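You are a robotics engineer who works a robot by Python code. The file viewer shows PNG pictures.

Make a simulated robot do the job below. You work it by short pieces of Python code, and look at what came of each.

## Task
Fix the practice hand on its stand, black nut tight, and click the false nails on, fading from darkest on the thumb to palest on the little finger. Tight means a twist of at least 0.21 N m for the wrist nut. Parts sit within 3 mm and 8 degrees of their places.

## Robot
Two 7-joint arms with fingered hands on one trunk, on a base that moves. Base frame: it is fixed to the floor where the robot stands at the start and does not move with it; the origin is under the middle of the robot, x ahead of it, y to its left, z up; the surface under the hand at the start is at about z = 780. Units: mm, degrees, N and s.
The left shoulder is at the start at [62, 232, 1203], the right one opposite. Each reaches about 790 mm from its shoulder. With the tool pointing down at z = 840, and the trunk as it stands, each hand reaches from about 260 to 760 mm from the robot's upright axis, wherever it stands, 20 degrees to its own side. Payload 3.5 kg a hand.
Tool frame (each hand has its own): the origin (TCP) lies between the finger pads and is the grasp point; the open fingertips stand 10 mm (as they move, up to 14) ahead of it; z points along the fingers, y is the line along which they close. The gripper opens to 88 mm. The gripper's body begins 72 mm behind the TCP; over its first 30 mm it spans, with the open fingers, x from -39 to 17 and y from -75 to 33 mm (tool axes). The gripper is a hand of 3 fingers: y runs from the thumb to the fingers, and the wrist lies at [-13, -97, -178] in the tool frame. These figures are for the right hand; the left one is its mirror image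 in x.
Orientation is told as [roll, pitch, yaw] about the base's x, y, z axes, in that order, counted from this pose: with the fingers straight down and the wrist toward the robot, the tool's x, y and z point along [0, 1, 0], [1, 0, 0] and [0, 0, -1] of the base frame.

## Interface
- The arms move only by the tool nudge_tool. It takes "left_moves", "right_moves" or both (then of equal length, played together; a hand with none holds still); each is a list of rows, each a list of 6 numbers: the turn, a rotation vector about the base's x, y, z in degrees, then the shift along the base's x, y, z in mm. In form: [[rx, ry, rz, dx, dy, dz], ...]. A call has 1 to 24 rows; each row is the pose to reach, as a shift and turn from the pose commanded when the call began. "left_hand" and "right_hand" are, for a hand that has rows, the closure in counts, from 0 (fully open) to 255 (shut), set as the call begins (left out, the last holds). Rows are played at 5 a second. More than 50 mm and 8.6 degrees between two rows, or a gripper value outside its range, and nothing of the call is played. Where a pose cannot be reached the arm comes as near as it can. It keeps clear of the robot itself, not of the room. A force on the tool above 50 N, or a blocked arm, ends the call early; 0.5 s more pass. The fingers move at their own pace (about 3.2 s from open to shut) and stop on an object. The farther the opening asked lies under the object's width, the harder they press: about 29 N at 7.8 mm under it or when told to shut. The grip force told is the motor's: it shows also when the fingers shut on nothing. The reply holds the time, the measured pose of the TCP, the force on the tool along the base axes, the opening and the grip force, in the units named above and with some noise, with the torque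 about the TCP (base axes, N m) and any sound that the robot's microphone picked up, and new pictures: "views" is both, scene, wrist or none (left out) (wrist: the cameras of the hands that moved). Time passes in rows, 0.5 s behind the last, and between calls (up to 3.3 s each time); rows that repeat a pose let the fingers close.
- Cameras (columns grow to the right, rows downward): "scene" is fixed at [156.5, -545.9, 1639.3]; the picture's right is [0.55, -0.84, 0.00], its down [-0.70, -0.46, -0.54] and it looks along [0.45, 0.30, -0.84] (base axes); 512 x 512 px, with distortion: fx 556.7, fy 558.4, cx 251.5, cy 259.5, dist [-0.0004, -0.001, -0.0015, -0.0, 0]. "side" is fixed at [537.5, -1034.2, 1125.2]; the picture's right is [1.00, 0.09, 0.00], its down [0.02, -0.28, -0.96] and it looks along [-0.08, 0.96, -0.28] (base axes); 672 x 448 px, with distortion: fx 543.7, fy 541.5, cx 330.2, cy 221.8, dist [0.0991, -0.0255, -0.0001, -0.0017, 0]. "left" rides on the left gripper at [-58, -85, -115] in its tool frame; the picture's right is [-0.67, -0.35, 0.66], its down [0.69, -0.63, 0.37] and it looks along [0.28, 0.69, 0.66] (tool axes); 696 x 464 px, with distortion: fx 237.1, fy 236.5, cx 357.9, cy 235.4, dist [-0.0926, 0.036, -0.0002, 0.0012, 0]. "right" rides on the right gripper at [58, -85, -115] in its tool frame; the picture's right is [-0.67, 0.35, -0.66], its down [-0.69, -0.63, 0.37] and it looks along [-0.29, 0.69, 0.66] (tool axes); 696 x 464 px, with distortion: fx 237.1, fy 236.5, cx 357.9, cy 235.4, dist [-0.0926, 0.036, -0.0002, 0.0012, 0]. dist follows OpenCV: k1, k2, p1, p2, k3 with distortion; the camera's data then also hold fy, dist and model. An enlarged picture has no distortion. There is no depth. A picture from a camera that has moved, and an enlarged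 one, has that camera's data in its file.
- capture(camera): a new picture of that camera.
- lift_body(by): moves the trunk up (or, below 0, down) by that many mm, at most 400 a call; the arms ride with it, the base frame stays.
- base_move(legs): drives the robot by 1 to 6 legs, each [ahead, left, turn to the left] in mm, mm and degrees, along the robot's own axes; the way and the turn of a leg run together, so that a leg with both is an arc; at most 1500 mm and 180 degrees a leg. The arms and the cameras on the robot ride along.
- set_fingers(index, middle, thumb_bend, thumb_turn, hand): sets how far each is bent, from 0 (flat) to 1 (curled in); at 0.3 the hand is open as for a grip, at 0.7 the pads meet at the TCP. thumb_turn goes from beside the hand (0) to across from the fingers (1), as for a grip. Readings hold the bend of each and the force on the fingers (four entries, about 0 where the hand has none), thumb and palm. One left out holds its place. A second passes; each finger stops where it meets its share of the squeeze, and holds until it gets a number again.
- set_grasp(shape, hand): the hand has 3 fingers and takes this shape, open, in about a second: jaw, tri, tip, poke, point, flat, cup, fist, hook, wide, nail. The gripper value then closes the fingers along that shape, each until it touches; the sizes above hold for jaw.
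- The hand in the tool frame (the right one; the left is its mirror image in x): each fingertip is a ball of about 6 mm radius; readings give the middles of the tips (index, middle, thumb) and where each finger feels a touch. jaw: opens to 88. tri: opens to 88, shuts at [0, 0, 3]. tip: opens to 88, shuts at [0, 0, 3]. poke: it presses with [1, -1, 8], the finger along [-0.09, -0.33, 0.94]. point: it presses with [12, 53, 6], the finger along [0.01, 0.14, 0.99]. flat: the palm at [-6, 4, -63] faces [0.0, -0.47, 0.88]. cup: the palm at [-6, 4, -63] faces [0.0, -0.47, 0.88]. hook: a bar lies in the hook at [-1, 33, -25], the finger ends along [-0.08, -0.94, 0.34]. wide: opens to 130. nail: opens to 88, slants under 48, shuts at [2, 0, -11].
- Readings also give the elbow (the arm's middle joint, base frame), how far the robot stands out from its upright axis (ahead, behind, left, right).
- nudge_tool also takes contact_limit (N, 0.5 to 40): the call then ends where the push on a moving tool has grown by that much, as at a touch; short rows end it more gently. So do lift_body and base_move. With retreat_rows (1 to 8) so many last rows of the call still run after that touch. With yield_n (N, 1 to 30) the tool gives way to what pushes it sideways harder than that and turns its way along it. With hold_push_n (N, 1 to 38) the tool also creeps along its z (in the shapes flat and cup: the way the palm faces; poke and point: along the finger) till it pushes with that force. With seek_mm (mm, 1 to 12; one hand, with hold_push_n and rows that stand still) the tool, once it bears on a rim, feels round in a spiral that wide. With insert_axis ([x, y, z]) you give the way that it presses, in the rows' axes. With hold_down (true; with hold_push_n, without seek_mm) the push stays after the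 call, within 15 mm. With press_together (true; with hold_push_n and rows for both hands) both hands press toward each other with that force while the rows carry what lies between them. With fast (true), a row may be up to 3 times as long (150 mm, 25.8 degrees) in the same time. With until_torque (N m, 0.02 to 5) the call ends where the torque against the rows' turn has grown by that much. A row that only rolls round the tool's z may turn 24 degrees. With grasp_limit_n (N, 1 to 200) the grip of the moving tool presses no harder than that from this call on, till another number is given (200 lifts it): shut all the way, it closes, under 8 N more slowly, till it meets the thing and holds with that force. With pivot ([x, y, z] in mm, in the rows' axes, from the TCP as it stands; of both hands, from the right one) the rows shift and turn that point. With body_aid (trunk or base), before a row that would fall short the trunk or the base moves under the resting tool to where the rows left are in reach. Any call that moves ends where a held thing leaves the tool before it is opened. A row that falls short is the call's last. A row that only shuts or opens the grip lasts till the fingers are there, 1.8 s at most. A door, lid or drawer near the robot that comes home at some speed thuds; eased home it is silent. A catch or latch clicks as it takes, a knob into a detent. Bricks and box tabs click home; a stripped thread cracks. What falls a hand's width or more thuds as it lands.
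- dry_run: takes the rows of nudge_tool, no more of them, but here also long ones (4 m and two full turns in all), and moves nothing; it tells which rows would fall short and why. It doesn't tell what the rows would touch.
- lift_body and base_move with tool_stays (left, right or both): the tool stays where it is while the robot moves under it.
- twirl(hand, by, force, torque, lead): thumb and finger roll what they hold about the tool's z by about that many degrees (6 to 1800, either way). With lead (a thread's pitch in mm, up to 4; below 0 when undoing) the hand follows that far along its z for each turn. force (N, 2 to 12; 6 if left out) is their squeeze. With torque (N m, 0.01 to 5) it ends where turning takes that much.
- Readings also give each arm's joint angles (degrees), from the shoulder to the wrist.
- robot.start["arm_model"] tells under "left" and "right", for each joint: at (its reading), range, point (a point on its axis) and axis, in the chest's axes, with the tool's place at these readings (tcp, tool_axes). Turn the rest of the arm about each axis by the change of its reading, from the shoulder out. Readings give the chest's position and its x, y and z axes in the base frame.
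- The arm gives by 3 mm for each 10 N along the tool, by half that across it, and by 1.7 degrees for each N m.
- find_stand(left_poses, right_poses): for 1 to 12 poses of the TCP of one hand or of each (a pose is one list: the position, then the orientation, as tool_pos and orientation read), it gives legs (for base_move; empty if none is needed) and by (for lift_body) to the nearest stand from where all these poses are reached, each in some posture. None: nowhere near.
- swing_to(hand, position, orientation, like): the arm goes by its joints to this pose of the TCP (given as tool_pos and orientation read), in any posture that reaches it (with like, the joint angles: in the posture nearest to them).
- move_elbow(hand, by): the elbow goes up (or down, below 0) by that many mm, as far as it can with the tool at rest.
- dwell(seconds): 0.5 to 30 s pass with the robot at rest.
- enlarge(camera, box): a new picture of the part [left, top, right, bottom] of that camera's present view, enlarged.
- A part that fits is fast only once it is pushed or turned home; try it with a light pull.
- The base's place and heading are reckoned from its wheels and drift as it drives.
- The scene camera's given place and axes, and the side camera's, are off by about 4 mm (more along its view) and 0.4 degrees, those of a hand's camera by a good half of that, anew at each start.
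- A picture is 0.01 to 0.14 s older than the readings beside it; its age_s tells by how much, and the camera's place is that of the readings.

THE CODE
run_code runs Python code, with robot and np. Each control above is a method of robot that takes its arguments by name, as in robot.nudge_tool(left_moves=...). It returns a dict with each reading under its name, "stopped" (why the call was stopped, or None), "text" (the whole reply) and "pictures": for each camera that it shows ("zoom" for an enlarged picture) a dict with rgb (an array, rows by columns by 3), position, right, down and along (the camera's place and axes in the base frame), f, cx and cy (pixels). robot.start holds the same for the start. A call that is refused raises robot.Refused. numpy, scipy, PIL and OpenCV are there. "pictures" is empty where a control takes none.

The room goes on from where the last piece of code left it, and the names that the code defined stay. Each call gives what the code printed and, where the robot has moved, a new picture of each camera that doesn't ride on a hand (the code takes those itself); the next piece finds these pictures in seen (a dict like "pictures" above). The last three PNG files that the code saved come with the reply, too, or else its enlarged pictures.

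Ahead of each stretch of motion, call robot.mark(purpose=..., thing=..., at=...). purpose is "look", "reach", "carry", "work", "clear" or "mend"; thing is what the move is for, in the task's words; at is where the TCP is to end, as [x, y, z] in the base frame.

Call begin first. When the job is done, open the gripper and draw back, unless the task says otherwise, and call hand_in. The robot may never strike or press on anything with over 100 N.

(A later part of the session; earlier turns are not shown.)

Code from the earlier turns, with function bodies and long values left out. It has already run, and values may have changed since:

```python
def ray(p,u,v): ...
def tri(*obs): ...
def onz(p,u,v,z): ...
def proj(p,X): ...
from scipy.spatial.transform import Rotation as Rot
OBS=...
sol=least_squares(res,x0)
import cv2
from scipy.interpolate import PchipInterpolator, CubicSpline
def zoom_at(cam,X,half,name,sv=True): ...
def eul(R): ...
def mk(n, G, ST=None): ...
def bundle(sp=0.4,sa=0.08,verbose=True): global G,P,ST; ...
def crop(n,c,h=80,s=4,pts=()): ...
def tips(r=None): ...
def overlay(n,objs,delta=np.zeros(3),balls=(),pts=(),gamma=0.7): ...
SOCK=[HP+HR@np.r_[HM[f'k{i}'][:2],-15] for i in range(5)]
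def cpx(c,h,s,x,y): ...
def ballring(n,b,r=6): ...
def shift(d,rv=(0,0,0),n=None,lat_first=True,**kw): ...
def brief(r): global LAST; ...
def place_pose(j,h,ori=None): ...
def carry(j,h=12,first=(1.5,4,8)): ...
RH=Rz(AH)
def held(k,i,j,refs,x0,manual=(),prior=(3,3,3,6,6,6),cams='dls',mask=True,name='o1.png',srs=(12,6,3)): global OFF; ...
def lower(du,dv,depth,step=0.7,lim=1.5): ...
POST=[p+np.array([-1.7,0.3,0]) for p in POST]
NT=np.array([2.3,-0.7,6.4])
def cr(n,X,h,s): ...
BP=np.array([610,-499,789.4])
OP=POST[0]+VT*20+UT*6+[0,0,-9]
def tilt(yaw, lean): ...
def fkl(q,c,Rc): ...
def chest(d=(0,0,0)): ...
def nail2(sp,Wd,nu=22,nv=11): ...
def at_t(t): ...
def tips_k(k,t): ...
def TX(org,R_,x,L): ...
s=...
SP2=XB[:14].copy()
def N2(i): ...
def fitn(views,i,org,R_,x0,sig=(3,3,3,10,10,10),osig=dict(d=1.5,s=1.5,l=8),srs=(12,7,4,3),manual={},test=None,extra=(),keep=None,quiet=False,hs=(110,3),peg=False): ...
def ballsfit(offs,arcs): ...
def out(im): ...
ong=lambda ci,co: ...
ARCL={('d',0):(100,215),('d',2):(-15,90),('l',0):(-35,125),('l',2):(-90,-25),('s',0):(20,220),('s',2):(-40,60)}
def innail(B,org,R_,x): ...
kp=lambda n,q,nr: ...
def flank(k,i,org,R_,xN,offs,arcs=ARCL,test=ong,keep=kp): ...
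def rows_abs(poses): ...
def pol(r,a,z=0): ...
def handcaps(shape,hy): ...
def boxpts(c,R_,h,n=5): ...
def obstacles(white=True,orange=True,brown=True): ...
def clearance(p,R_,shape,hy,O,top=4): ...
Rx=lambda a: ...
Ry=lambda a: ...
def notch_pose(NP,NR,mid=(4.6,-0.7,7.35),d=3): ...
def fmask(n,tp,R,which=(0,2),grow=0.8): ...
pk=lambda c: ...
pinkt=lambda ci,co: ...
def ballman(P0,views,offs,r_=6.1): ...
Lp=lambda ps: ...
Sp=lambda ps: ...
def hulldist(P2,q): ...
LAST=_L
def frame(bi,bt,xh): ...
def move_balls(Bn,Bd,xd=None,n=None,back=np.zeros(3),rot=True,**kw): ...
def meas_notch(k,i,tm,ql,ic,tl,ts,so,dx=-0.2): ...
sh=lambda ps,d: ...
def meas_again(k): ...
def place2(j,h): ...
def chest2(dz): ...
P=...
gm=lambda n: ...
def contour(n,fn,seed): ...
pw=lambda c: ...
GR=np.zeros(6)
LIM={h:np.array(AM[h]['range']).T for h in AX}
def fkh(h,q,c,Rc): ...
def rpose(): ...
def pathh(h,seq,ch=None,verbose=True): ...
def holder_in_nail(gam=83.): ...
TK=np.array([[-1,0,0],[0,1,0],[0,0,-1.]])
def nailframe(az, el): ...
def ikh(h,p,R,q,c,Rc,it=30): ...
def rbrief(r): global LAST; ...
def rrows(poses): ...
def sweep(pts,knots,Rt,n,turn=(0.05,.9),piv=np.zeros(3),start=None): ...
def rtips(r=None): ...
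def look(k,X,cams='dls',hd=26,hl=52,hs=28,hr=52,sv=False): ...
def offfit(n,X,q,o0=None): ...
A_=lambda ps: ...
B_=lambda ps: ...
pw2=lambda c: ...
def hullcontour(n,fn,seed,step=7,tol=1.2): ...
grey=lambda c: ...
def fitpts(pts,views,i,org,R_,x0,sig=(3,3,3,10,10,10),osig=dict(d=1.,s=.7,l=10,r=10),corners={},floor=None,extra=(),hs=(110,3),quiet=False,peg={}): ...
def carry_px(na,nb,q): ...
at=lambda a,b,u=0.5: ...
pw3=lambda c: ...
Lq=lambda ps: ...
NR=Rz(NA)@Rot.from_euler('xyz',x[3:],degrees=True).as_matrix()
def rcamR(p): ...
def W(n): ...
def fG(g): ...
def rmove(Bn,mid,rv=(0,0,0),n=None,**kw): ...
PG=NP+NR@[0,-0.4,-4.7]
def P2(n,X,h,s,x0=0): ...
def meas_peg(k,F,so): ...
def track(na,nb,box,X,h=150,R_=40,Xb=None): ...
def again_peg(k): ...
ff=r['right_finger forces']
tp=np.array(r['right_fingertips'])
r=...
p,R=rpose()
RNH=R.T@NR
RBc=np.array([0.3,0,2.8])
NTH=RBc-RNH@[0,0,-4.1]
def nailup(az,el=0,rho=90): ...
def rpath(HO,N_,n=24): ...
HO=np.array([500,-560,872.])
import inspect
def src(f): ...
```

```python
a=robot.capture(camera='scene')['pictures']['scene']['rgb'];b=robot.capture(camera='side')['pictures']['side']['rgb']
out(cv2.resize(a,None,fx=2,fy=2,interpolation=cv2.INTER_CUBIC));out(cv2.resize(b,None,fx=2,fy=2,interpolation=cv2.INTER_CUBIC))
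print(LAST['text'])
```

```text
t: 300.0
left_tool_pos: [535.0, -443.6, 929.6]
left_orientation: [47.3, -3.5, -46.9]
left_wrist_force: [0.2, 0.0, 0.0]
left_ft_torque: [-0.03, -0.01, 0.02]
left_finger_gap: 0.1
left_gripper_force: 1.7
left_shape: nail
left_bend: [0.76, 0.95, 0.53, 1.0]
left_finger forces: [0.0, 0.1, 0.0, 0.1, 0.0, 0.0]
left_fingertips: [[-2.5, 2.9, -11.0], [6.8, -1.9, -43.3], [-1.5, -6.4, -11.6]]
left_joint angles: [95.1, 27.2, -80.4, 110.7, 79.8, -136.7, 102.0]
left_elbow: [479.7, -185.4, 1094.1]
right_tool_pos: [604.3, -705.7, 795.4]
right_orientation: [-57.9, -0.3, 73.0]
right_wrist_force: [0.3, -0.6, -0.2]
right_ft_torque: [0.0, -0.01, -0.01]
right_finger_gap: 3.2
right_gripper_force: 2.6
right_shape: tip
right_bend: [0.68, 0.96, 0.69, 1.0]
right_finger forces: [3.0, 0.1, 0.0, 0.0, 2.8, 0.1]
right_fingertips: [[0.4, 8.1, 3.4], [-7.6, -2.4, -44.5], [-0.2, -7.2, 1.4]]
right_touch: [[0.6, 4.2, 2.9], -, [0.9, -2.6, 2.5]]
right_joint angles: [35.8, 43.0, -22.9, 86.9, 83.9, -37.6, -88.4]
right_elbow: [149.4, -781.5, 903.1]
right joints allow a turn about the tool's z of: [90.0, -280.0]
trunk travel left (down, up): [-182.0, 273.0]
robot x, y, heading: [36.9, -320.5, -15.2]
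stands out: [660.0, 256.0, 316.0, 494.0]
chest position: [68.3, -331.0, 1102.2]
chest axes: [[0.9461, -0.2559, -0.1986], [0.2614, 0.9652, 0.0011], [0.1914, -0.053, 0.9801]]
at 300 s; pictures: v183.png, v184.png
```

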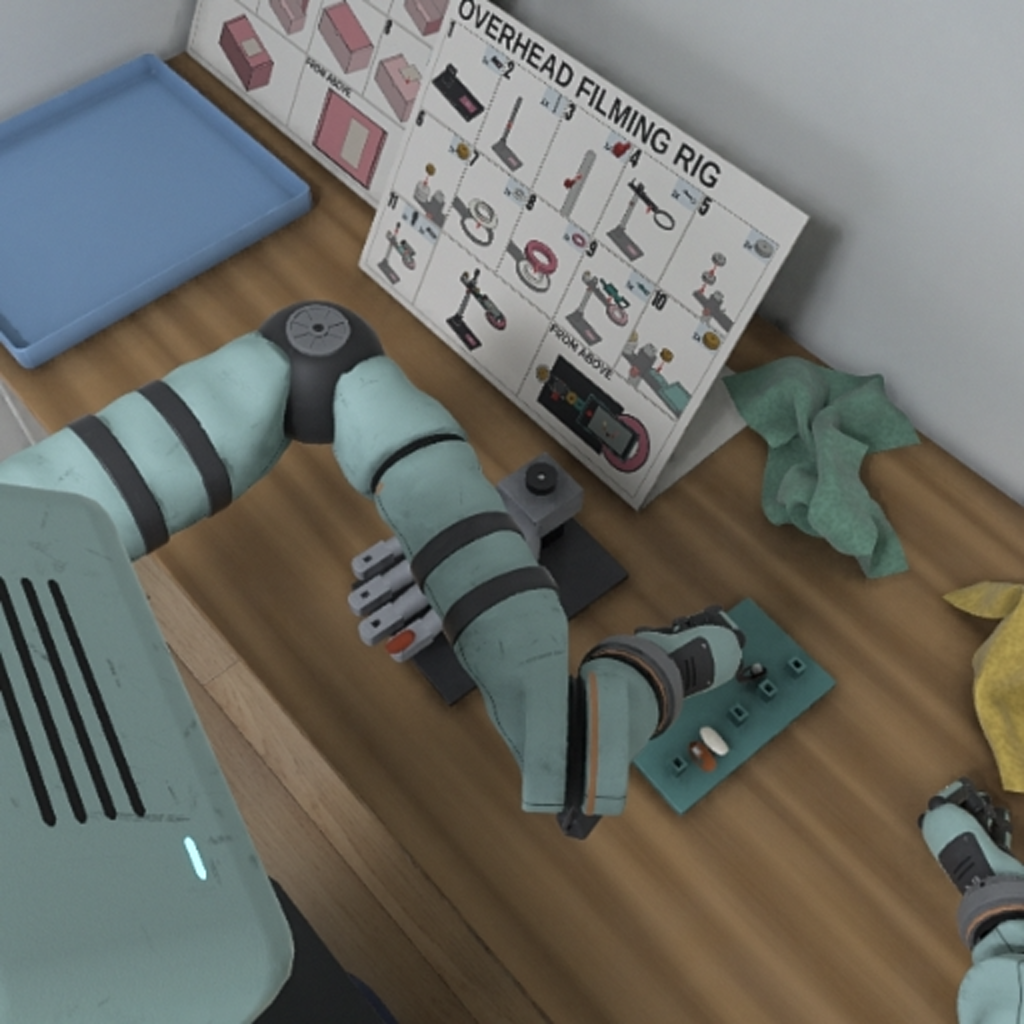

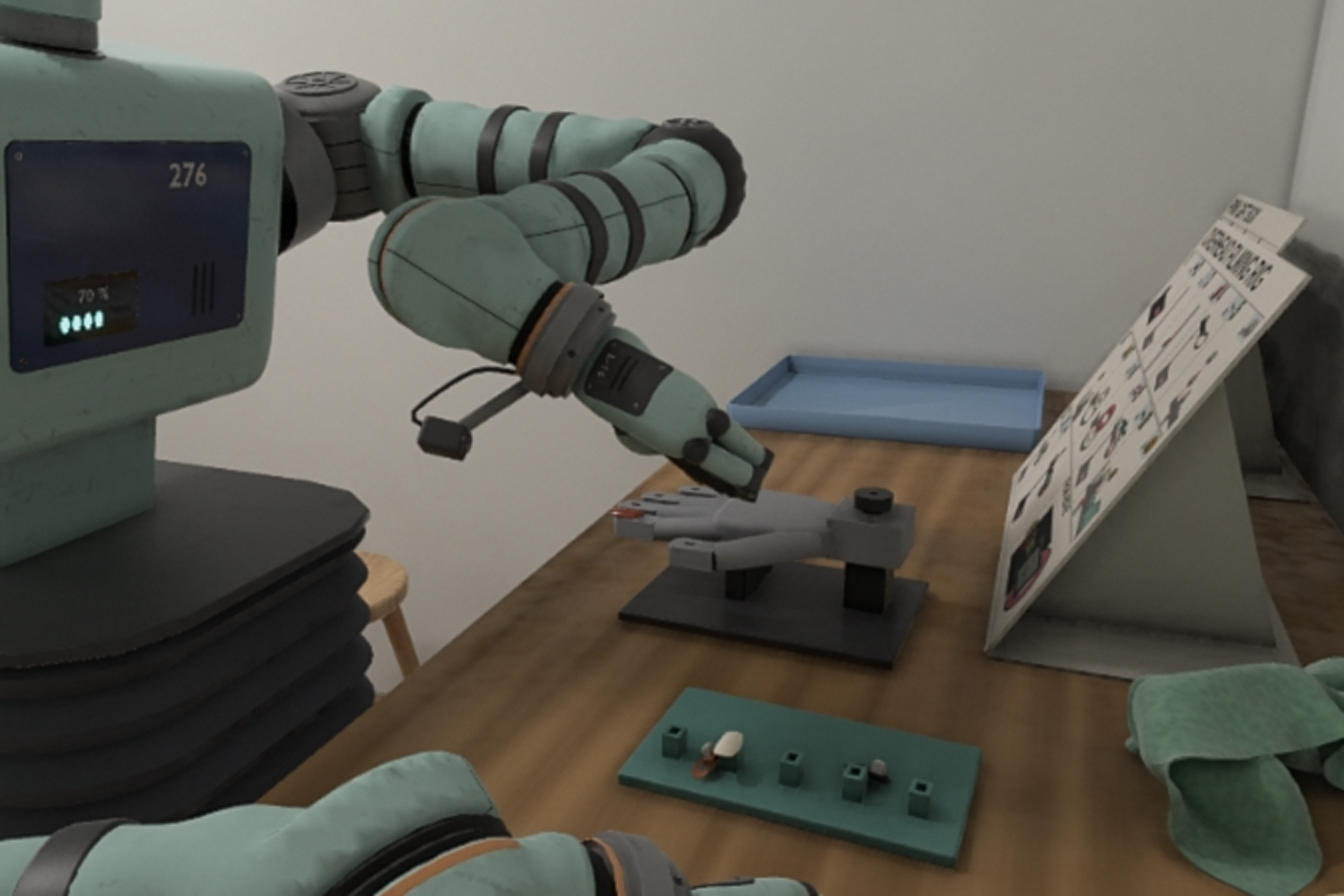

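```python
from scipy.spatial.transform import RotationSpline
def rpath(HO,N_,n=24,zm=893,mid=(35,32,-5),quiet=False):
    p0,R0_=rpose();Rt=N_@RNH.T;Rm=nailframe(mid[0],mid[1])@Ry(mid[2])@RNH.T
    sp=RotationSpline([0,.47,1],Rot.from_matrix([R0_,Rm,Rt]));n0=p0+R0_@NTH
    fi=PchipInterpolator([0,.1,.45,1],np.array([n0,n0+[-3,3,30],np.r_[(n0*.55+HO*.45)[:2],zm],HO]));ps=[]
    tt=np.linspace(0,1,400);Rs=sp(tt);cum=np.r_[0,np.cumsum((Rs[1:]*Rs[:-1].inv()).magnitude())]
    for t in np.linspace(0,1,n+1)[1:]:
        e=.8*t+.2*(3*t*t-2*t**3);R_=sp(np.interp(e*cum[-1],cum,tt)).as_matrix();ps.append((fi(e)-R_@NTH,R_))
    if not quiet: print('turn',np.degrees(cum[-1]))
    return ps
def runpath(h,ps):
    c,Rc=chest();q=np.array(LAST[h+'_joint angles']);E=0;M=999;zw=9e9
    for p,R in ps:
        q,e,P=ikh(h,p,R,q,c,Rc);E=max(E,e);mg=min((q-LIM[h][0]).min(),(LIM[h][1]-q).min());M=min(M,mg);zw=min(zw,P[5][2])
    return f'err {E:.0f} minmg {M:.0f} endmg {mg:.0f} zw {zw:.0f} q {q.round(0)} elb {P[3].round(0)} wr {P[5].round(0)}'
print(LIM)
for z in (830,872):
    for a in [(10,12,90),(10,20,90),(10,28,90),(10,20,80),(20,20,85)]:
        N_=nailup(*a);H=np.array([500,-560,z*1.]);ps=rpath(H,N_,quiet=True);pl=sweep([H+N_[:,2]*70,H+N_[:,2]*30],[0,.8,1],N_@TK,24,turn=(0,.7))
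        print(z,a,'\n  R',runpath('right',ps),'\n  L',runpath('left',pl),'\n  ',robot.dry_run(left_moves=rows_abs(pl),right_moves=rrows(ps))['text'][:150])
```

```text
{'left': array([[ -66.,  -23., -147.,    2., -164., -164., -172.],
       [ 170.,  147.,  147.,  144.,  164.,  164.,  172.]]), 'right': array([[ -66.,  -23., -147.,    2., -164., -164., -172.],
       [ 170.,  147.,  147.,  144.,  164.,  164.,  172.]])}
830 (10, 12, 90) 
  R err 0 minmg 20 endmg 20 zw 838 q [  1.  -3. -24. 113. 103.  43. -47.] elb [  20. -535.  796.] wr [ 302. -502.  838.] 
  L err 0 minmg 30 endmg 31 zw 1053 q [ 106.   11.  -89.   71.  105. -100.  141.] elb [ 446. -277. 1121.] wr [ 447. -557. 1053.] 
   every row is in reach
left fingertips at the last pose, as now bent (base frame): [[511.0, -562.0, 870.0], [510.0, -552.0, 903.0], [502.0, -562.0, 874
830 (10, 20, 90) 
  R err 0 minmg 25 endmg 27 zw 862 q [  6.   5. -29. 117. 109.  63. -61.] elb [  38. -581.  793.] wr [ 305. -502.  864.] 
  L err 0 minmg 30 endmg 35 zw 1055 q [ 102.   12.  -82.   66.  107. -102.  134.] elb [ 451. -268. 1101.] wr [ 478. -551. 1058.] 
   every row is in reach
left fingertips at the last pose, as now bent (base frame): [[517.0, -561.0, 868.0], [520.0, -550.0, 901.0], [508.0, -561.0, 873
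830 (10, 28, 90) 
  R err 0 minmg 22 endmg 24 zw 877 q [ 13.  12. -34. 120. 112.  82. -71.] elb [  67. -621.  798.] wr [ 312. -501.  889.] 
  L err 0 minmg 30 endmg 34 zw 1055 q [  99.   11.  -77.   60.  111. -103.  127.] elb [ 452. -265. 1086.] wr [ 510. -545. 1059.] 
   every row is in reach
left fingertips at the last pose, as now bent (base frame): [[522.0, -560.0, 866.0], [530.0, -548.0, 897.0], [513.0, -560.0, 871
830 (10, 20, 80) 
  R err 0 minmg 27 endmg 28 zw 849 q [  5.   6. -28. 116. 107.  54. -61.] elb [  29. -584.  794.] wr [ 301. -509.  849.] 
  L err 0 minmg 30 endmg 30 zw 1053 q [ 98.  19. -81.  79.  98. -95. 142.] elb [ 468. -232. 1094.] wr [ 470. -516. 1053.] 
   every row is in reach
left fingertips at the last pose, as now bent (base frame): [[515.0, -554.0, 868.0], [517.0, -538.0, 898.0], [506.0, -554.0, 873
830 (20, 20, 85) 
  R err 0 minmg 25 endmg 25 zw 856 q [ 11.  21. -34. 119. 120.  59. -56.] elb [  43. -667.  808.] wr [ 297. -540.  856.] 
  L err 0 minmg 24 endmg 26 zw 1055 q [109.  15. -94.  72. 112. -90. 146.] elb [ 453. -264. 1140.] wr [ 470. -538. 1057.] 
   every row is in reach
left fingertips at the last pose, as now bent (base frame): [[515.0, -554.0, 869.0], [516.0, -541.0, 900.0], [506.0, -557.0, 873
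872 (10, 12, 90) 
  R err 0 minmg 22 endmg 22 zw 855 q [  4.  -1. -26. 120. 109.  53. -58.] elb [  33. -550.  794.] wr [ 302. -502.  880.] 
  L err 0 minmg 30 endmg 31 zw 1055 q [ 112.   13.  -90.   72.  111. -101.  141.] elb [ 444. -276. 1156.] wr [ 447. -557. 1095.] 
   every row is in reach
left fingertips at the last pose, as now bent (base frame): [[511.0, -562.0, 912.0], [510.0, -552.0, 945.0], [502.0, -562.0, 916
872 (10, 20, 90) 
  R err 0 minmg 21 endmg 21 zw 869 q [ 10.   6. -30. 123. 111.  72. -70.] elb [  56. -592.  794.] wr [ 305. -502.  906.] 
  L err 0 minmg 30 endmg 37 zw 1055 q [ 107.   14.  -82.   68.  113. -104.  135.] elb [ 452. -267. 1133.] wr [ 478. -551. 1100.] 
   every row is in reach
left fingertips at the last pose, as now bent (base frame): [[517.0, -561.0, 910.0], [520.0, -550.0, 943.0], [508.0, -561.0, 915
872 (10, 28, 90) 
  R err 0 minmg 18 endmg 18 zw 881 q [ 17.  12. -33. 126. 112.  92. -80.] elb [  89. -628.  801.] wr [ 312. -501.  931.] 
  L err 0 minmg 30 endmg 36 zw 1055 q [ 103.   13.  -76.   62.  117. -107.  129.] elb [ 454. -264. 1114.] wr [ 510. -545. 1101.] 
   every row is in reach
left fingertips at the last pose, as now bent (base frame): [[522.0, -560.0, 908.0], [530.0, -548.0, 939.0], [513.0, -560.0, 913
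872 (10, 20, 80) 
  R err 0 minmg 22 endmg 22 zw 868 q [  9.   8. -30. 122. 110.  64. -70.] elb [  47. -600.  794.] wr [ 301. -509.  891.] 
  L err 0 minmg 30 endmg 30 zw 1055 q [105.  21. -82.  80. 105. -95. 142.] elb [ 469. -231. 1133.] wr [ 470. -516. 1095.] 
   every row is in reach
left fingertips at the last pose, as now bent (base frame): [[515.0, -554.0, 910.0], [517.0, -538.0, 940.0], [506.0, -554.0, 915
872 (20, 20, 85) 
  R err 0 minmg 18 endmg 18 zw 875 q [ 15.  25. -35. 126. 123.  69. -63.] elb [  64. -688.  817.] wr [ 297. -540.  898.] 
  L err 0 minmg 25 endmg 27 zw 1055 q [115.  17. -95.  74. 118. -91. 145.] elb [ 449. -262. 1174.] wr [ 470. -538. 1099.] 
   every row is in reach
left fingertips at the last pose, as now bent (base frame): [[515.0, -554.0, 911.0], [516.0, -541.0, 942.0], [506.0, -557.0, 915
at 300 s; pictures: scene, side
```

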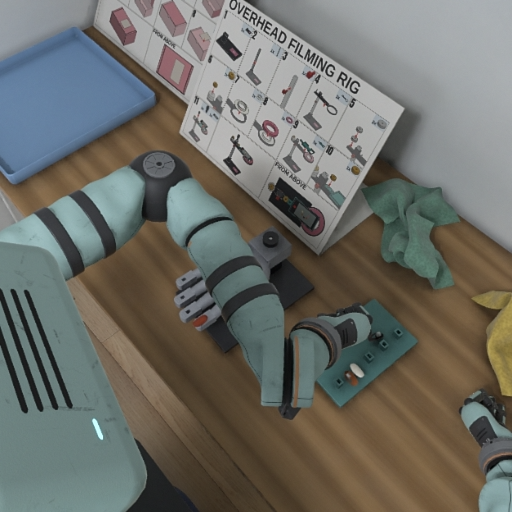

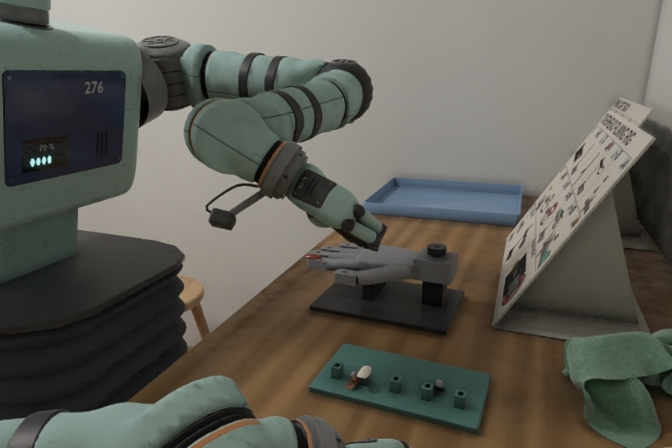

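```python
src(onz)
ps_=seen['scene']
for q in [(0,195),(80,285),(150,368),(262,508)]:
    o,d=ray(ps_,*q);print((o+d*(778-o[2])/d[2]).round(0))
N_=nailup(8,26,80);HO=np.array([505,-570,835.]);ps=rpath(HO,N_,zm=880);pl=sweep([HO+N_[:,2]*95,HO+N_[:,2]*28],[0,.75,1],N_@TK,24,turn=(0,.7))
print(runpath('right',ps));print(runpath('left',pl))
for (p,R),(p2,R2) in zip(ps,pl): print((p+R@NTH).round(0),(p+R@[-13,-97,-178]).round(0),(p+R@[58,-85,-115]).round(0),p2.round(0),np.linalg.norm(p2-p).round(0))
print(robot.dry_run(left_moves=rows_abs(pl),right_moves=rrows(ps))['text'])
```

```text
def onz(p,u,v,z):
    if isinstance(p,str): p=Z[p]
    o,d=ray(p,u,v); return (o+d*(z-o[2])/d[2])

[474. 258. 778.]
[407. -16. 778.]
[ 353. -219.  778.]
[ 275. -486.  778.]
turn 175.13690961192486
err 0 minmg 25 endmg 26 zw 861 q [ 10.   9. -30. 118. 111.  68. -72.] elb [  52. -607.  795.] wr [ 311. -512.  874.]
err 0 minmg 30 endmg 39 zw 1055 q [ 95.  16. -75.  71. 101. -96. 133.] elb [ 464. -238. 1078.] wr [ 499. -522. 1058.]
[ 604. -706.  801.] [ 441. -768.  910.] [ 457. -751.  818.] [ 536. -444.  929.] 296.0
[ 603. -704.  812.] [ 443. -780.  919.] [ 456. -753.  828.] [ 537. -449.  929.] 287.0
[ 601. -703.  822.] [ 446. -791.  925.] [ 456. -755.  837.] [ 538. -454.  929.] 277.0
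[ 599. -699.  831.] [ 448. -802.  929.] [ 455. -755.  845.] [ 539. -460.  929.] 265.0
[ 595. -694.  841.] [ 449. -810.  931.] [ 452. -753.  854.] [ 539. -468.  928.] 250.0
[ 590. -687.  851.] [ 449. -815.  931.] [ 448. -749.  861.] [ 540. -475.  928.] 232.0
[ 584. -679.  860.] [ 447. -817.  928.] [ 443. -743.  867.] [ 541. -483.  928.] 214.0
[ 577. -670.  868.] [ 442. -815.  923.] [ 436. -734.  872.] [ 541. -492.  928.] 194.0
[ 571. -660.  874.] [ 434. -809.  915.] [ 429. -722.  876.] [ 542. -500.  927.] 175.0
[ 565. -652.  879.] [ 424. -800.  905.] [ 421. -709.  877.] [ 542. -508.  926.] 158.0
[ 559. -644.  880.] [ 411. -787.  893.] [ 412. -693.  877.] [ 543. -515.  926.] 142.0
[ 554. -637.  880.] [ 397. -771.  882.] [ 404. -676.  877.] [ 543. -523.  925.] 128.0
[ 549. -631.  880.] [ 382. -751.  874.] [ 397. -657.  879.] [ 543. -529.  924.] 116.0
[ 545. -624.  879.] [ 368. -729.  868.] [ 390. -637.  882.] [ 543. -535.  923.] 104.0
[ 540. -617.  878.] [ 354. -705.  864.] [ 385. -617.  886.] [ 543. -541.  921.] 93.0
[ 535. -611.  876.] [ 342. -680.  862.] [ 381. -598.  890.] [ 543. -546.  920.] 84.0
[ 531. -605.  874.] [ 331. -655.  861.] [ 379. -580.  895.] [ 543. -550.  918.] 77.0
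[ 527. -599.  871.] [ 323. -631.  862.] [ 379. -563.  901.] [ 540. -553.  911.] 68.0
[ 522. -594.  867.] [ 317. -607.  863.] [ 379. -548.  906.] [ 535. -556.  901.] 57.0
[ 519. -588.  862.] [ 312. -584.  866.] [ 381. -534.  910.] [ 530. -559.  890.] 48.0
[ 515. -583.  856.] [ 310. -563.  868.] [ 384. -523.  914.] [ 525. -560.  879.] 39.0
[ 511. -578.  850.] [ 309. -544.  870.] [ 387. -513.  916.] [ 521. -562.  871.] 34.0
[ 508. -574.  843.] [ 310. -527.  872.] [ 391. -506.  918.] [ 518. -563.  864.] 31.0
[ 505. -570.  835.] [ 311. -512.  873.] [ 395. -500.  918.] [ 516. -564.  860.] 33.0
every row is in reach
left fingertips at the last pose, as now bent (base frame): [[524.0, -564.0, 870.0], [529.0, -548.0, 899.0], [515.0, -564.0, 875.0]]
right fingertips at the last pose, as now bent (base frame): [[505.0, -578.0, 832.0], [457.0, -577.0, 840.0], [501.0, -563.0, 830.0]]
at 300 s; pictures: scene, side
```

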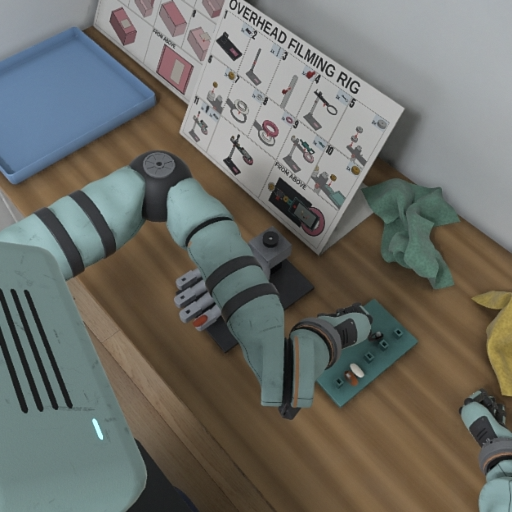

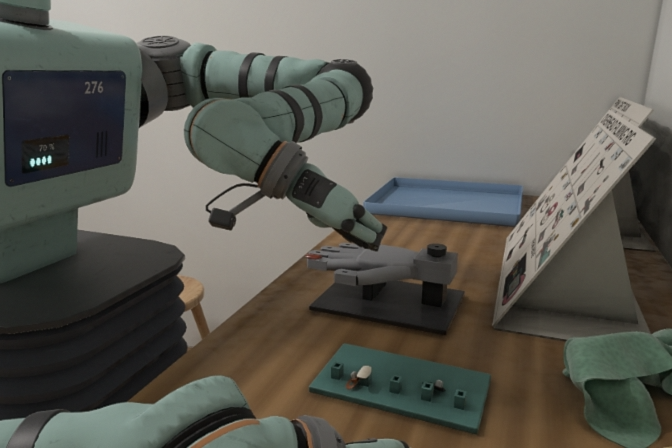

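```python
robot.mark(purpose='mend',thing='pink false nail',at=ps[-1][0].round(1).tolist())
r=robot.set_grasp(shape='tip',hand='left');brief(r)
ps=rpath(HO,N_,zm=880);pl=sweep([HO+N_[:,2]*95,HO+N_[:,2]*24],[0,.75,1],N_@TK,24,turn=(0,.7))
r=robot.nudge_tool(left_moves=rows_abs(pl),right_moves=rrows(ps),left_hand=190);brief(r);rbrief(r)
k=97;p,R=rpose();NO=p+R@NTH;NRR=R@RNH;print(NO,NRR,N_)
look(k,NO,'dlsr',hd=30,hs=32,hl=56,hr=56)
out(np.vstack([np.hstack([cr(f'{c}{k}_n',NO,200,2) for c in cs]) for cs in('ds','lr')]))
```

```text
t: 300.9 | tool_pos: [535.0, -443.6, 929.5] | orientation: [47.3, -3.5, -46.9] | wrist_force: [-0.3, 0.1, 0.9] | ft_torque: [0.01, -0.01, 0.01] | finger_gap: 80.6 | gripper_force: 0.1 | finger forces: [0.1, 0.0, 0.0, 0.1, 0.0, 0.0] | fingertips: [[-0.5, 48.0, 2.4], [6.1, -2.8, -39.9], [-0.9, -46.9, 2.7]] | joint angles: [95.1, 27.2, -80.4, 110.7, 79.8, -136.7, 102.0]
turn 175.05171412523012
t: 306.8 | tool_pos: [515.0, -564.5, 858.0] | orientation: [-9.9, 26.0, 8.1] | wrist_force: [0.4, -0.5, 0.6] | ft_torque: [-0.02, 0.01, 0.01] | finger_gap: 22.9 | gripper_force: 0.0 | finger forces: [0.1, 0.0, 0.1, 0.0, 0.0, 0.0] | fingertips: [[-0.1, 17.6, 2.8], [6.1, -2.8, -38.4], [0.5, -17.7, 3.2]] | joint angles: [87.5, 12.7, -62.0, 71.0, 94.3, -107.8, 134.6] | right joints allow a turn about the tool's z of: [40.0, -360.0]
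t: 306.8 | tool_pos: [499.5, -572.3, 832.8] | orientation: [69.3, -5.4, -76.9] | wrist_force: [-0.2, 0.3, -0.8] | ft_torque: [0.0, 0.02, -0.02] | finger_gap: 1.8 | gripper_force: 3.0 | finger forces: [2.9, 0.1, 0.0, 0.0, 2.6, 0.1] | fingertips: [[0.7, 8.0, 4.1], [-7.2, -2.6, -44.4], [-0.3, -6.6, 2.0]] | touch: [[1.7, 4.3, 3.6], -, [2.1, -2.8, 3.6]] | joint angles: [9.3, 9.0, -29.8, 118.6, 110.4, 68.1, -72.4] | elbow: [49.2, -604.1, 795.3]
[ 503.82 -570.81  835.73] [[ 0.21  0.89  0.4 ]
 [-0.97  0.12  0.23]
 [ 0.15 -0.44  0.89]] [[ 0.21  0.89  0.4 ]
 [-0.96  0.13  0.23]
 [ 0.16 -0.44  0.89]]
at 307 s; pictures: scene, side, v185.png
```

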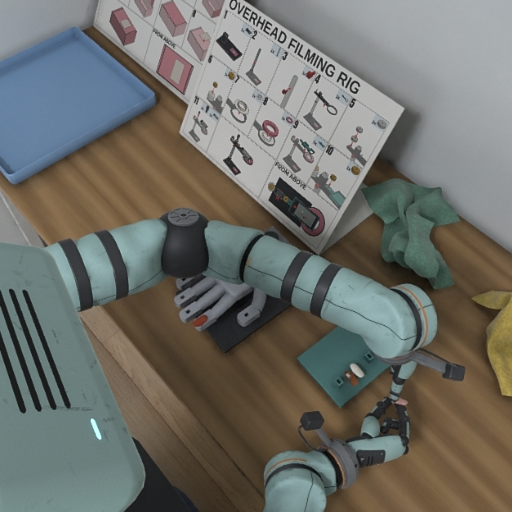

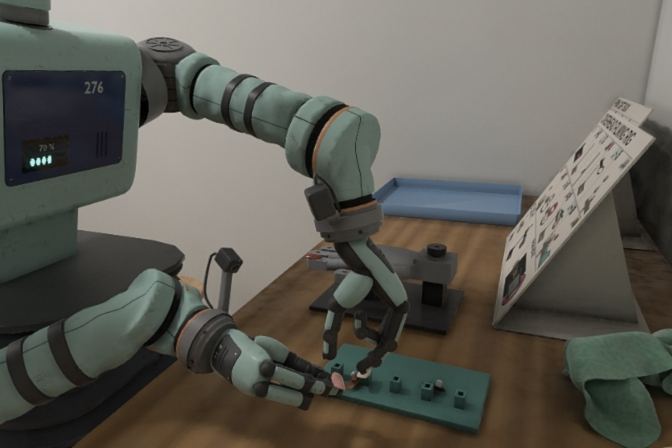

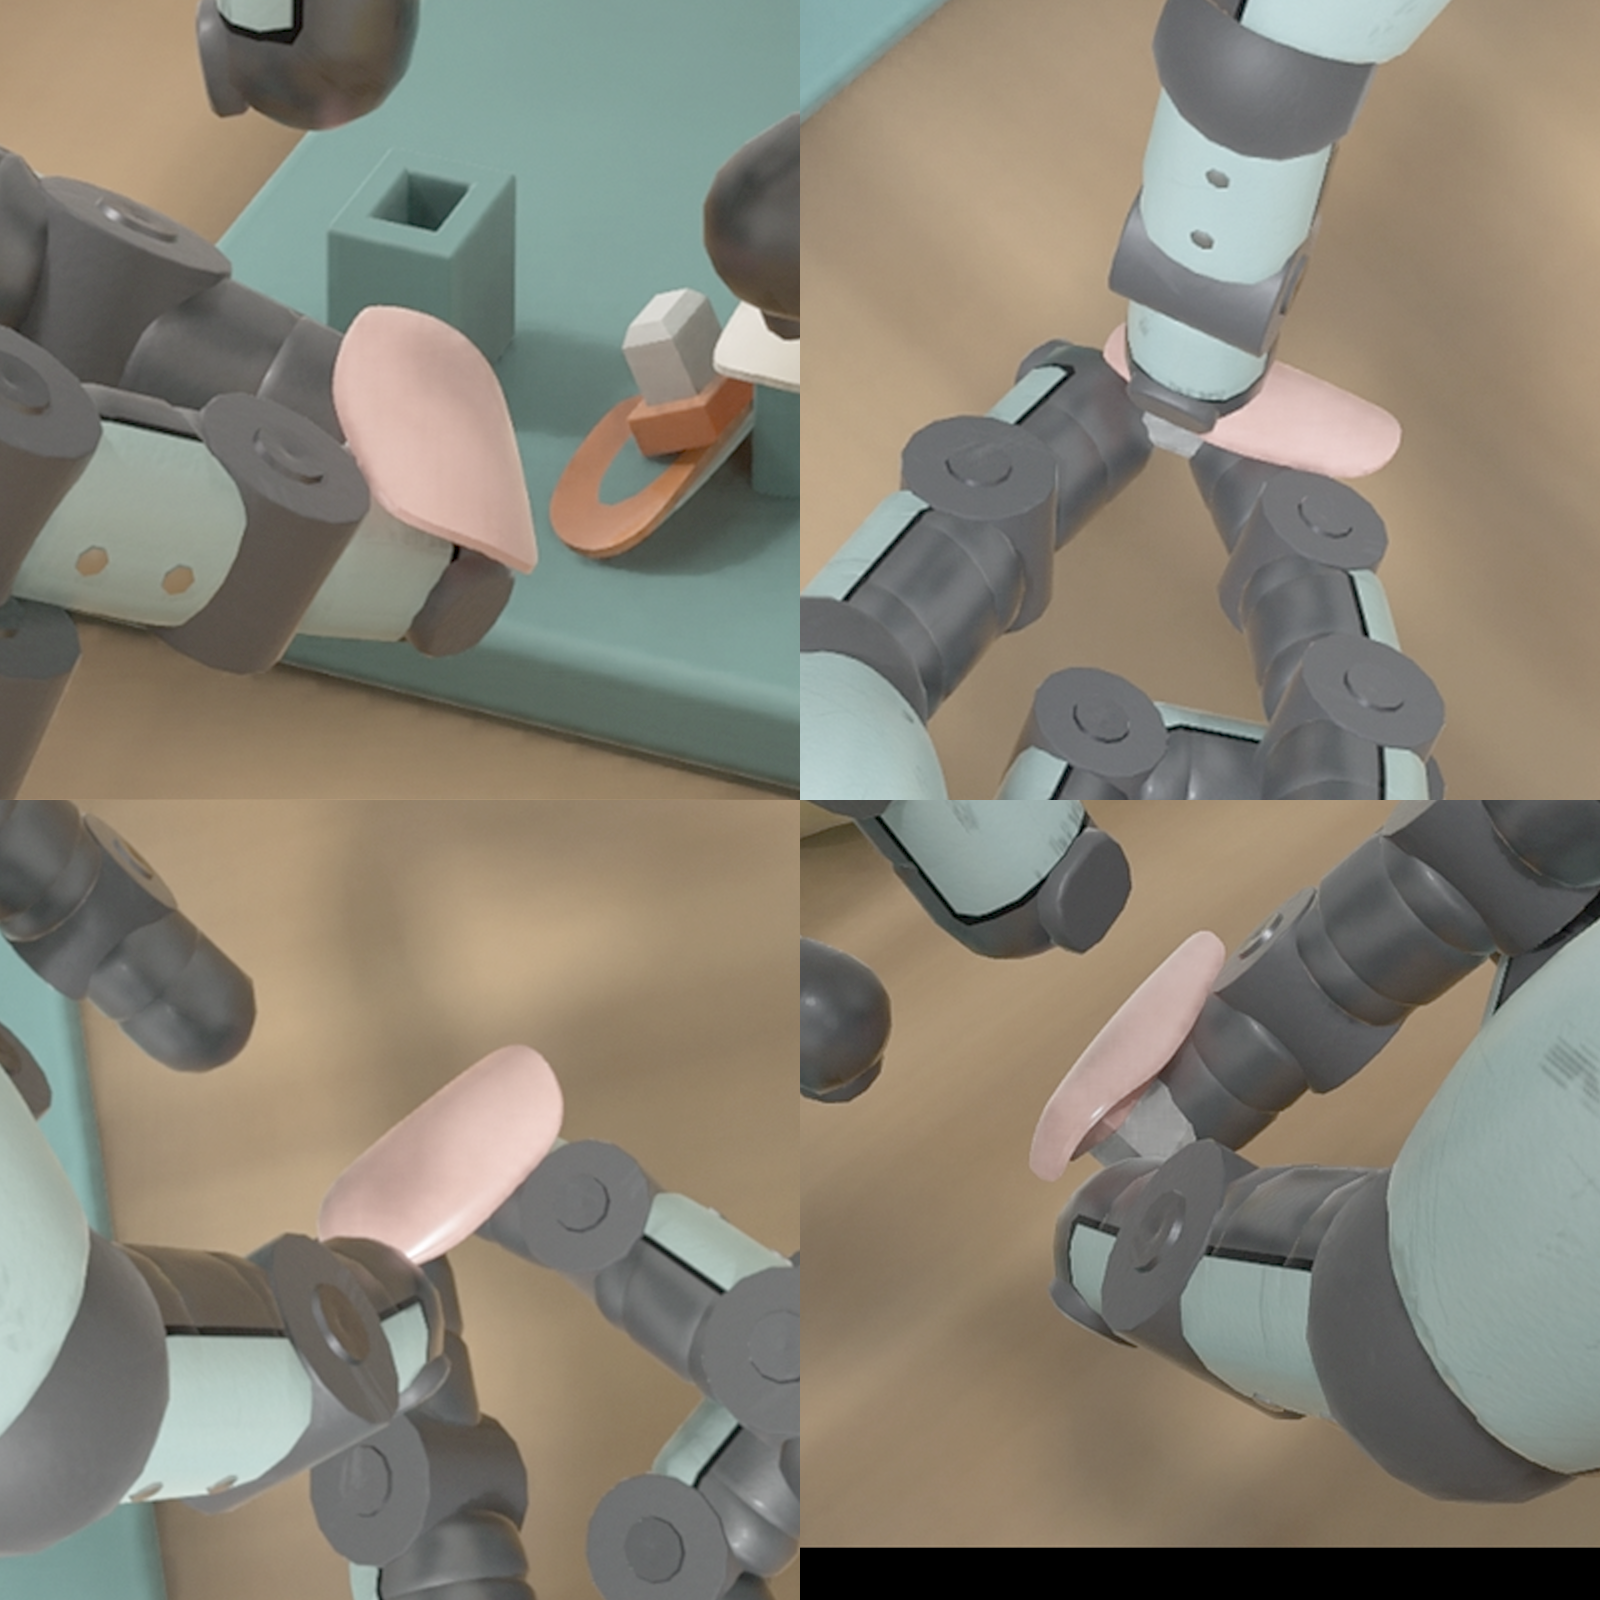

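```python
def Q4(k,X,F,h=200,s=2):
    o={'d':(0,0),'s':(2*h*s,0),'l':(0,2*h*s),'r':(2*h*s,2*h*s)}
    return {f'{c}{k}_n':P2(f'{c}{k}_n',X,h,s)(np.array(q)-o[c]) for c,q in F.items()}
F=dict(d=[(378,307),(420,312),(460,335),(490,370),(510,420),(525,480),(537,555),(530,572),(400,520),(375,495),(333,390),(340,345),(360,315)],
 s=[(1105,350),(1112,328),(1290,365),(1340,385),(1385,410),(1400,435),(1392,462),(1365,477),(1300,468),(1250,455),(1205,442),(1115,372)],
 l=[(515,1045),(548,1060),(563,1100),(555,1140),(485,1220),(440,1252),(320,1230),(330,1195),(370,1150),(420,1105),(470,1065)],
 r=[(1207,932),(1224,950),(1218,985),(1195,1025),(1060,1172),(1045,1180),(1030,1160),(1040,1115),(1075,1070),(1120,1015),(1170,965)])
pts=Q4(k,NO,F)
res=fitpts(pts,{n:np.zeros(2) for n in pts},3,NO,NRR,[0,0,0,-20,0,0],(3,3,3,20,20,20),{'d':2,'s':2,'l':10,'r':10});print(res)
print(ARCL)
```

```text
nail [-0.45  1.78 -0.5  -1.19  9.66  4.85] peg tip [-1.44  1.57 -6.41] cost 47.8 {'d97_n': [-0.8, 2.1], 's97_n': [-2.2, -0.2], 'l97_n': [9.1, 6.3], 'r97_n': [-35.8, -49.5]}
(array([-0.45,  1.78, -0.5 , -1.19,  9.66,  4.85]), array([-1.44,  1.57, -6.41]), {'d97_n': array([-0.8 ,  2.12]), 's97_n': array([-2.23, -0.21]), 'l97_n': array([9.13, 6.3 ]), 'r97_n': array([-35.81, -49.45])})
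{('d', 0): (100, 215), ('d', 2): (-15, 90), ('l', 0): (-35, 125), ('l', 2): (-90, -25), ('s', 0): (20, 220)}
at 307 s; pictures: v186.png
```

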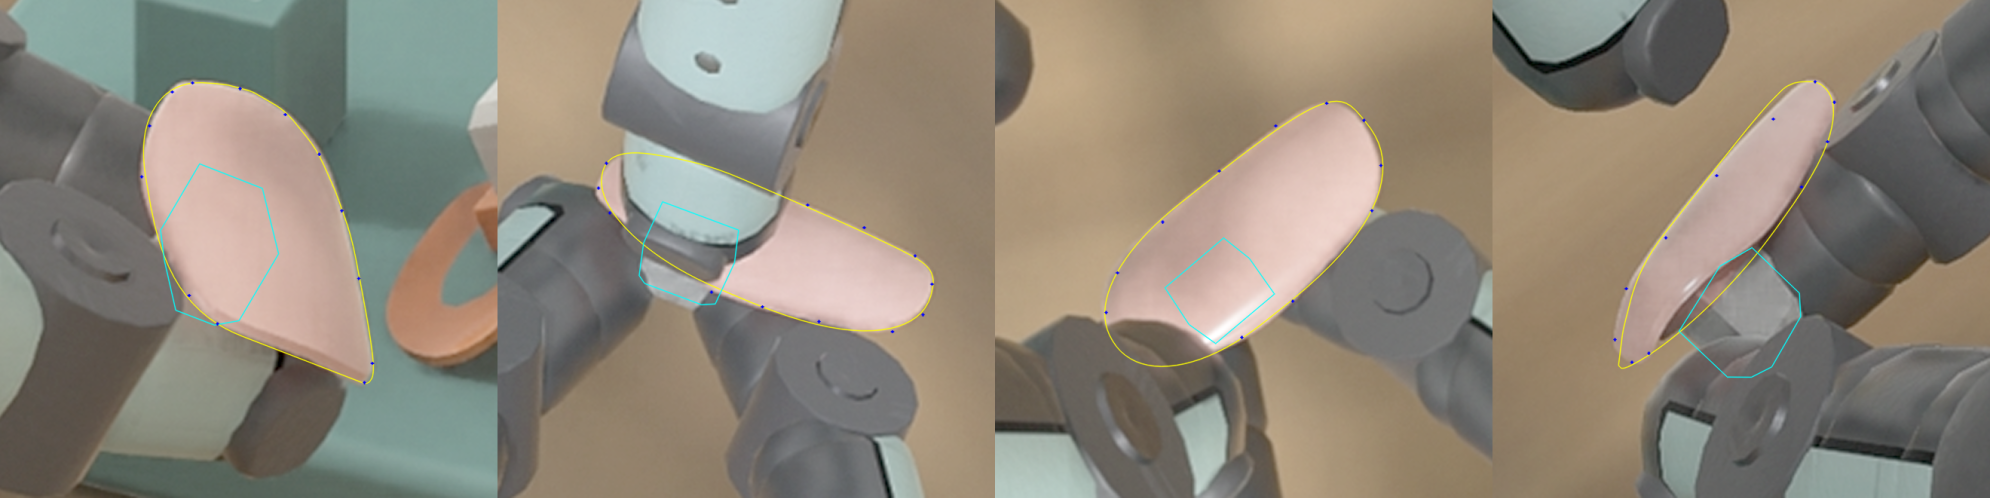

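```python
x,_,offs=res
NO2=TX(NO,NRR,x,[0,0,0])[0];NR2=NRR@Rot.from_euler('xyz',x[3:],degrees=True).as_matrix()
def tri4(k,X,F,offs):
    q=Q4(k,X,{c:[p] for c,p in F.items()});return tri(*[(W(n),*(q[n][0]-offs[n])) for n in q])
for nm,F_ in(('idx disc',dict(d=(285,458),s=(1325,517),l=(585,1205),r=(1262,937))),('thumb disc',dict(d=(140,222),s=(978,465),l=(365,1485),r=(1163,1235))),('idx disc2',dict(d=(15,385),s=(1375,688),l=(775,1348)))):
    X_,e=tri4(k,NO,F_,offs);print(nm,(X_-NO2)@NR2,e)
FI=dict(d=[(790,118),(745,140),(715,175),(703,220),(715,265),(750,305)],l=[(135,1050),(170,1068),(200,1072),(235,1058),(254,1020),(250,985)],r=[(820,940),(860,952),(885,985),(890,1020),(875,1060)])
FT=dict(d=[(270,120),(320,130),(370,112),(405,75),(418,25)],l=[(350,1237),(390,1245),(420,1272)],r=[(960,945),(1000,958),(1040,950)])
tp=tips();bi=ballman(tp[0],Q4(k,NO,FI),offs);bt=ballman(tp[2],Q4(k,NO,FT),offs);print(bi,bt,tp)
BL=np.array([bi[0],bt[0]]);print((BL-NO2)@NR2,(tp-NO2)@NR2,(rtips()-NO2)@NR2)
def show4(k,X,offs,balls=(),objs=(),h=150,s=3,cams='dslr'):
    ims=[]
    for c in cams:
        n=f'{c}{k}_n';cc=proj(W(n),X)[0].round();im=crop(n,cc,h,s).copy();tr=lambda q:((q+offs[n]-cc+h)*s*16).astype(np.int32)
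        for b in balls: cv2.polylines(im,[tr(proj(W(n),ballring(n,b)))],True,(0,255,255),1,cv2.LINE_AA,4)
        for o in objs: cv2.polylines(im,[cv2.convexHull(tr(proj(W(n),o)))],True,(255,255,0),1,cv2.LINE_AA,4)
        ims.append(im)
    if len(ims)==4: return out(np.vstack([np.hstack(ims[:2]),np.hstack(ims[2:])]))
    return out(np.hstack(ims))
G=NO2+np.array([[0,12.6,2.3],[0,-12.6,2.3]])@NR2.T
show4(k,NO,offs,[*BL,*G],[NO2+N2(3)@NR2.T],200,2)
```

```text
idx disc [ 13.01 -12.36   1.39] [0.2, 0.1, 0.1, 0.2]
thumb disc [-17.33 -17.01  -2.58] [0.8, 0.6, 0.5, 1.0]
idx disc2 [ 18.37 -32.56   2.12] [0.2, 0.4, 0.4]
(array([ 528.87, -563.3 ,  846.09]), np.float64(0.63)) (array([ 498.43, -568.42,  861.34]), np.float64(0.94)) [[ 527.88 -564.28  845.3 ]
 [ 525.07 -551.26  889.74]
 [ 496.18 -568.16  860.35]]
[[ -2.15  16.42  21.79]
 [ -4.14 -17.94  20.8 ]] [[ -1.37  15.73  20.57]
 [-16.2   -4.8   59.43]
 [ -4.85 -19.36  18.9 ]] [[  8.82  -0.88  -2.02]
 [ -2.27 -47.49 -17.24]
 [ -5.6   -2.15  -5.02]]
Traceback (most recent call last):
  File "code177", line 21, in <module>
    show4(k,NO,offs,[*BL,*G],[NO2+N2(3)@NR2.T],200,2)
    ~~~~~^^^^^^^^^^^^^^^^^^^^^^^^^^^^^^^^^^^^^^^^^^^^
  File "code177", line 14, in show4
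    n=f'{c}{k}_n';cc=proj(W(n),X)[0].round();im=crop(n,cc,h,s).copy();tr=lambda q:((q+offs[n]-cc+h)*s*16).astype(np.int32)
                          ~^^^
  File "code164", line 6, in W
    return mk(n,G,ST)
  File "code21", line 23, in mk
    Rz=Rot.from_euler('z',G[26],degrees=True).as_matrix();o=np.array([560,-260,0])
                          ~^^^^
IndexError: index 26 is out of bounds for axis 0 with size 2
at 307 s; pictures: none, as the robot has not moved
```

```python
GB=G.copy()
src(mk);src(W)
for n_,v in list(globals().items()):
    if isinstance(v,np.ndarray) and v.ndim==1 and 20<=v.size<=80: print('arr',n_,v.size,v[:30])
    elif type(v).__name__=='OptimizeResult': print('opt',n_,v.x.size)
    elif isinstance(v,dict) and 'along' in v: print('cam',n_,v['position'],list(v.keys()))
```

```text
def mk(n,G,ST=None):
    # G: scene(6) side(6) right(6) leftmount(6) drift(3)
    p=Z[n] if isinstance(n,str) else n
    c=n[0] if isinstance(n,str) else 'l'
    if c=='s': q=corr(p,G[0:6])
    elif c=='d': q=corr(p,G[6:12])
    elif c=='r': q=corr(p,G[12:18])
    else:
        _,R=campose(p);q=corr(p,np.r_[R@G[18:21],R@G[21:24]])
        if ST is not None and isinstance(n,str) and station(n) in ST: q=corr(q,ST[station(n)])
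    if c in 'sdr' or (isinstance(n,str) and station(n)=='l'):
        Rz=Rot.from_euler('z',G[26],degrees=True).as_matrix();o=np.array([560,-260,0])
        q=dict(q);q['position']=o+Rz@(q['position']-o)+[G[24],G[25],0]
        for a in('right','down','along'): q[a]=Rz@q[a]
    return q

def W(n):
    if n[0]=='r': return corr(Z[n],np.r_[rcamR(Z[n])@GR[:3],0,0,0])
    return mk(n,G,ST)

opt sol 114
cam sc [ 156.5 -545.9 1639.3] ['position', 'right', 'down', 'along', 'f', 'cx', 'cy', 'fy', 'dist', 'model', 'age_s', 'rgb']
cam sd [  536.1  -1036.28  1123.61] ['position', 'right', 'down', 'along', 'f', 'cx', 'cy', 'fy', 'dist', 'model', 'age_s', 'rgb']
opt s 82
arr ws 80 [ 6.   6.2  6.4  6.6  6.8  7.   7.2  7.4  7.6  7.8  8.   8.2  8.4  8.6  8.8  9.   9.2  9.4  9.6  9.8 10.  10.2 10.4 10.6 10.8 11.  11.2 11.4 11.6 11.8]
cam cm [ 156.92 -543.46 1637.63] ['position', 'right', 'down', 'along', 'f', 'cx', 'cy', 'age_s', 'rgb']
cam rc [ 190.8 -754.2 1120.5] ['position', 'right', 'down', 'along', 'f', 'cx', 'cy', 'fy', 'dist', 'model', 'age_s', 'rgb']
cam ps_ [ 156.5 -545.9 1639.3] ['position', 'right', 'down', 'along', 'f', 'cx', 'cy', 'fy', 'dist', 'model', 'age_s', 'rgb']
at 307 s; pictures: none, as the robot has not moved
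```

```python
import linecache,re
print(sol.x[:30]);print(s.x[:30]);print(ST)
keys=[k_ for k_ in linecache.cache if k_.startswith('code')]
print(len(keys))
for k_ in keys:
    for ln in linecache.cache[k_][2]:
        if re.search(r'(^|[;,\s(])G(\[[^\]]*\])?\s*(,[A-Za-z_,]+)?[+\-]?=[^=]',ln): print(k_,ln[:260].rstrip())
```

```text
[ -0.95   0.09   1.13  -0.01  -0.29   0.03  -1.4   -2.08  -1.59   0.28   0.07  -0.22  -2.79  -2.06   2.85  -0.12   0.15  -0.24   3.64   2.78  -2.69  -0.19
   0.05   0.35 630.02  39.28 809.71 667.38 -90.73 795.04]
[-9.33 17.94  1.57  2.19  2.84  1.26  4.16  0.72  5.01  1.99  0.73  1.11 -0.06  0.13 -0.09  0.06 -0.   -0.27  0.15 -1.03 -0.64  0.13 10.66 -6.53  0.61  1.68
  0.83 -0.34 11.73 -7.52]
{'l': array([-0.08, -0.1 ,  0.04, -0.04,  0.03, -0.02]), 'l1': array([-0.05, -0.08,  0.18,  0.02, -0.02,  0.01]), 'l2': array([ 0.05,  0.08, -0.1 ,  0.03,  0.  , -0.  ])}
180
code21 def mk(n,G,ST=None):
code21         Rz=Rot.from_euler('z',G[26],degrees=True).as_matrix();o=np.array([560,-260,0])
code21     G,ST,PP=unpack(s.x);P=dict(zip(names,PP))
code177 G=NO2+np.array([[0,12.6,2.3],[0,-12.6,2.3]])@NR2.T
at 307 s; pictures: none, as the robot has not moved
```

```python
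ST_old={a:b.copy() for a,b in ST.items()};P_old=P;print(type(OBS),len(OBS), ST['l'].base is not None and ST['l'].base.shape)
base_=ST['l'].base
if base_ is not None and base_.size>100:
    G=base_.ravel()[:27].copy()
else:
    bundle();P=P_old
G_BACKUP=G.copy();print(G)
res=fitpts(pts,{n:np.zeros(2) for n in pts},3,NO,NRR,[0,0,0,-20,0,0],(3,3,3,20,20,20),{'d':2,'s':2,'l':10,'r':10},quiet=True);print(res)
show4(k,NO,offs,[*BL,*GB],[NO2+N2(3)@NR2.T],200,2)
```

```text
<class 'dict'> 30 (135,)
[ 1.06  1.11 -1.67  0.05 -0.32  0.11 -0.24  1.52 -1.76  0.21  0.06 -0.22  5.96  4.17 -4.1  -0.15  0.07  0.47 -1.7  -1.33 -2.17  0.16  0.07  0.1  -1.54  2.6
  0.18]
nail [-0.45  1.78 -0.5  -1.19  9.66  4.85] peg tip [-1.44  1.57 -6.41] cost 47.8 {'d97_n': [-0.8, 2.1], 's97_n': [-2.2, -0.2], 'l97_n': [9.1, 6.3], 'r97_n': [-35.8, -49.5]}
(array([-0.45,  1.78, -0.5 , -1.19,  9.66,  4.85]), array([-1.44,  1.57, -6.41]), {'d97_n': array([-0.8 ,  2.12]), 's97_n': array([-2.23, -0.21]), 'l97_n': array([9.13, 6.3 ]), 'r97_n': array([-35.81, -49.45])})
at 307 s; pictures: v187.png
```

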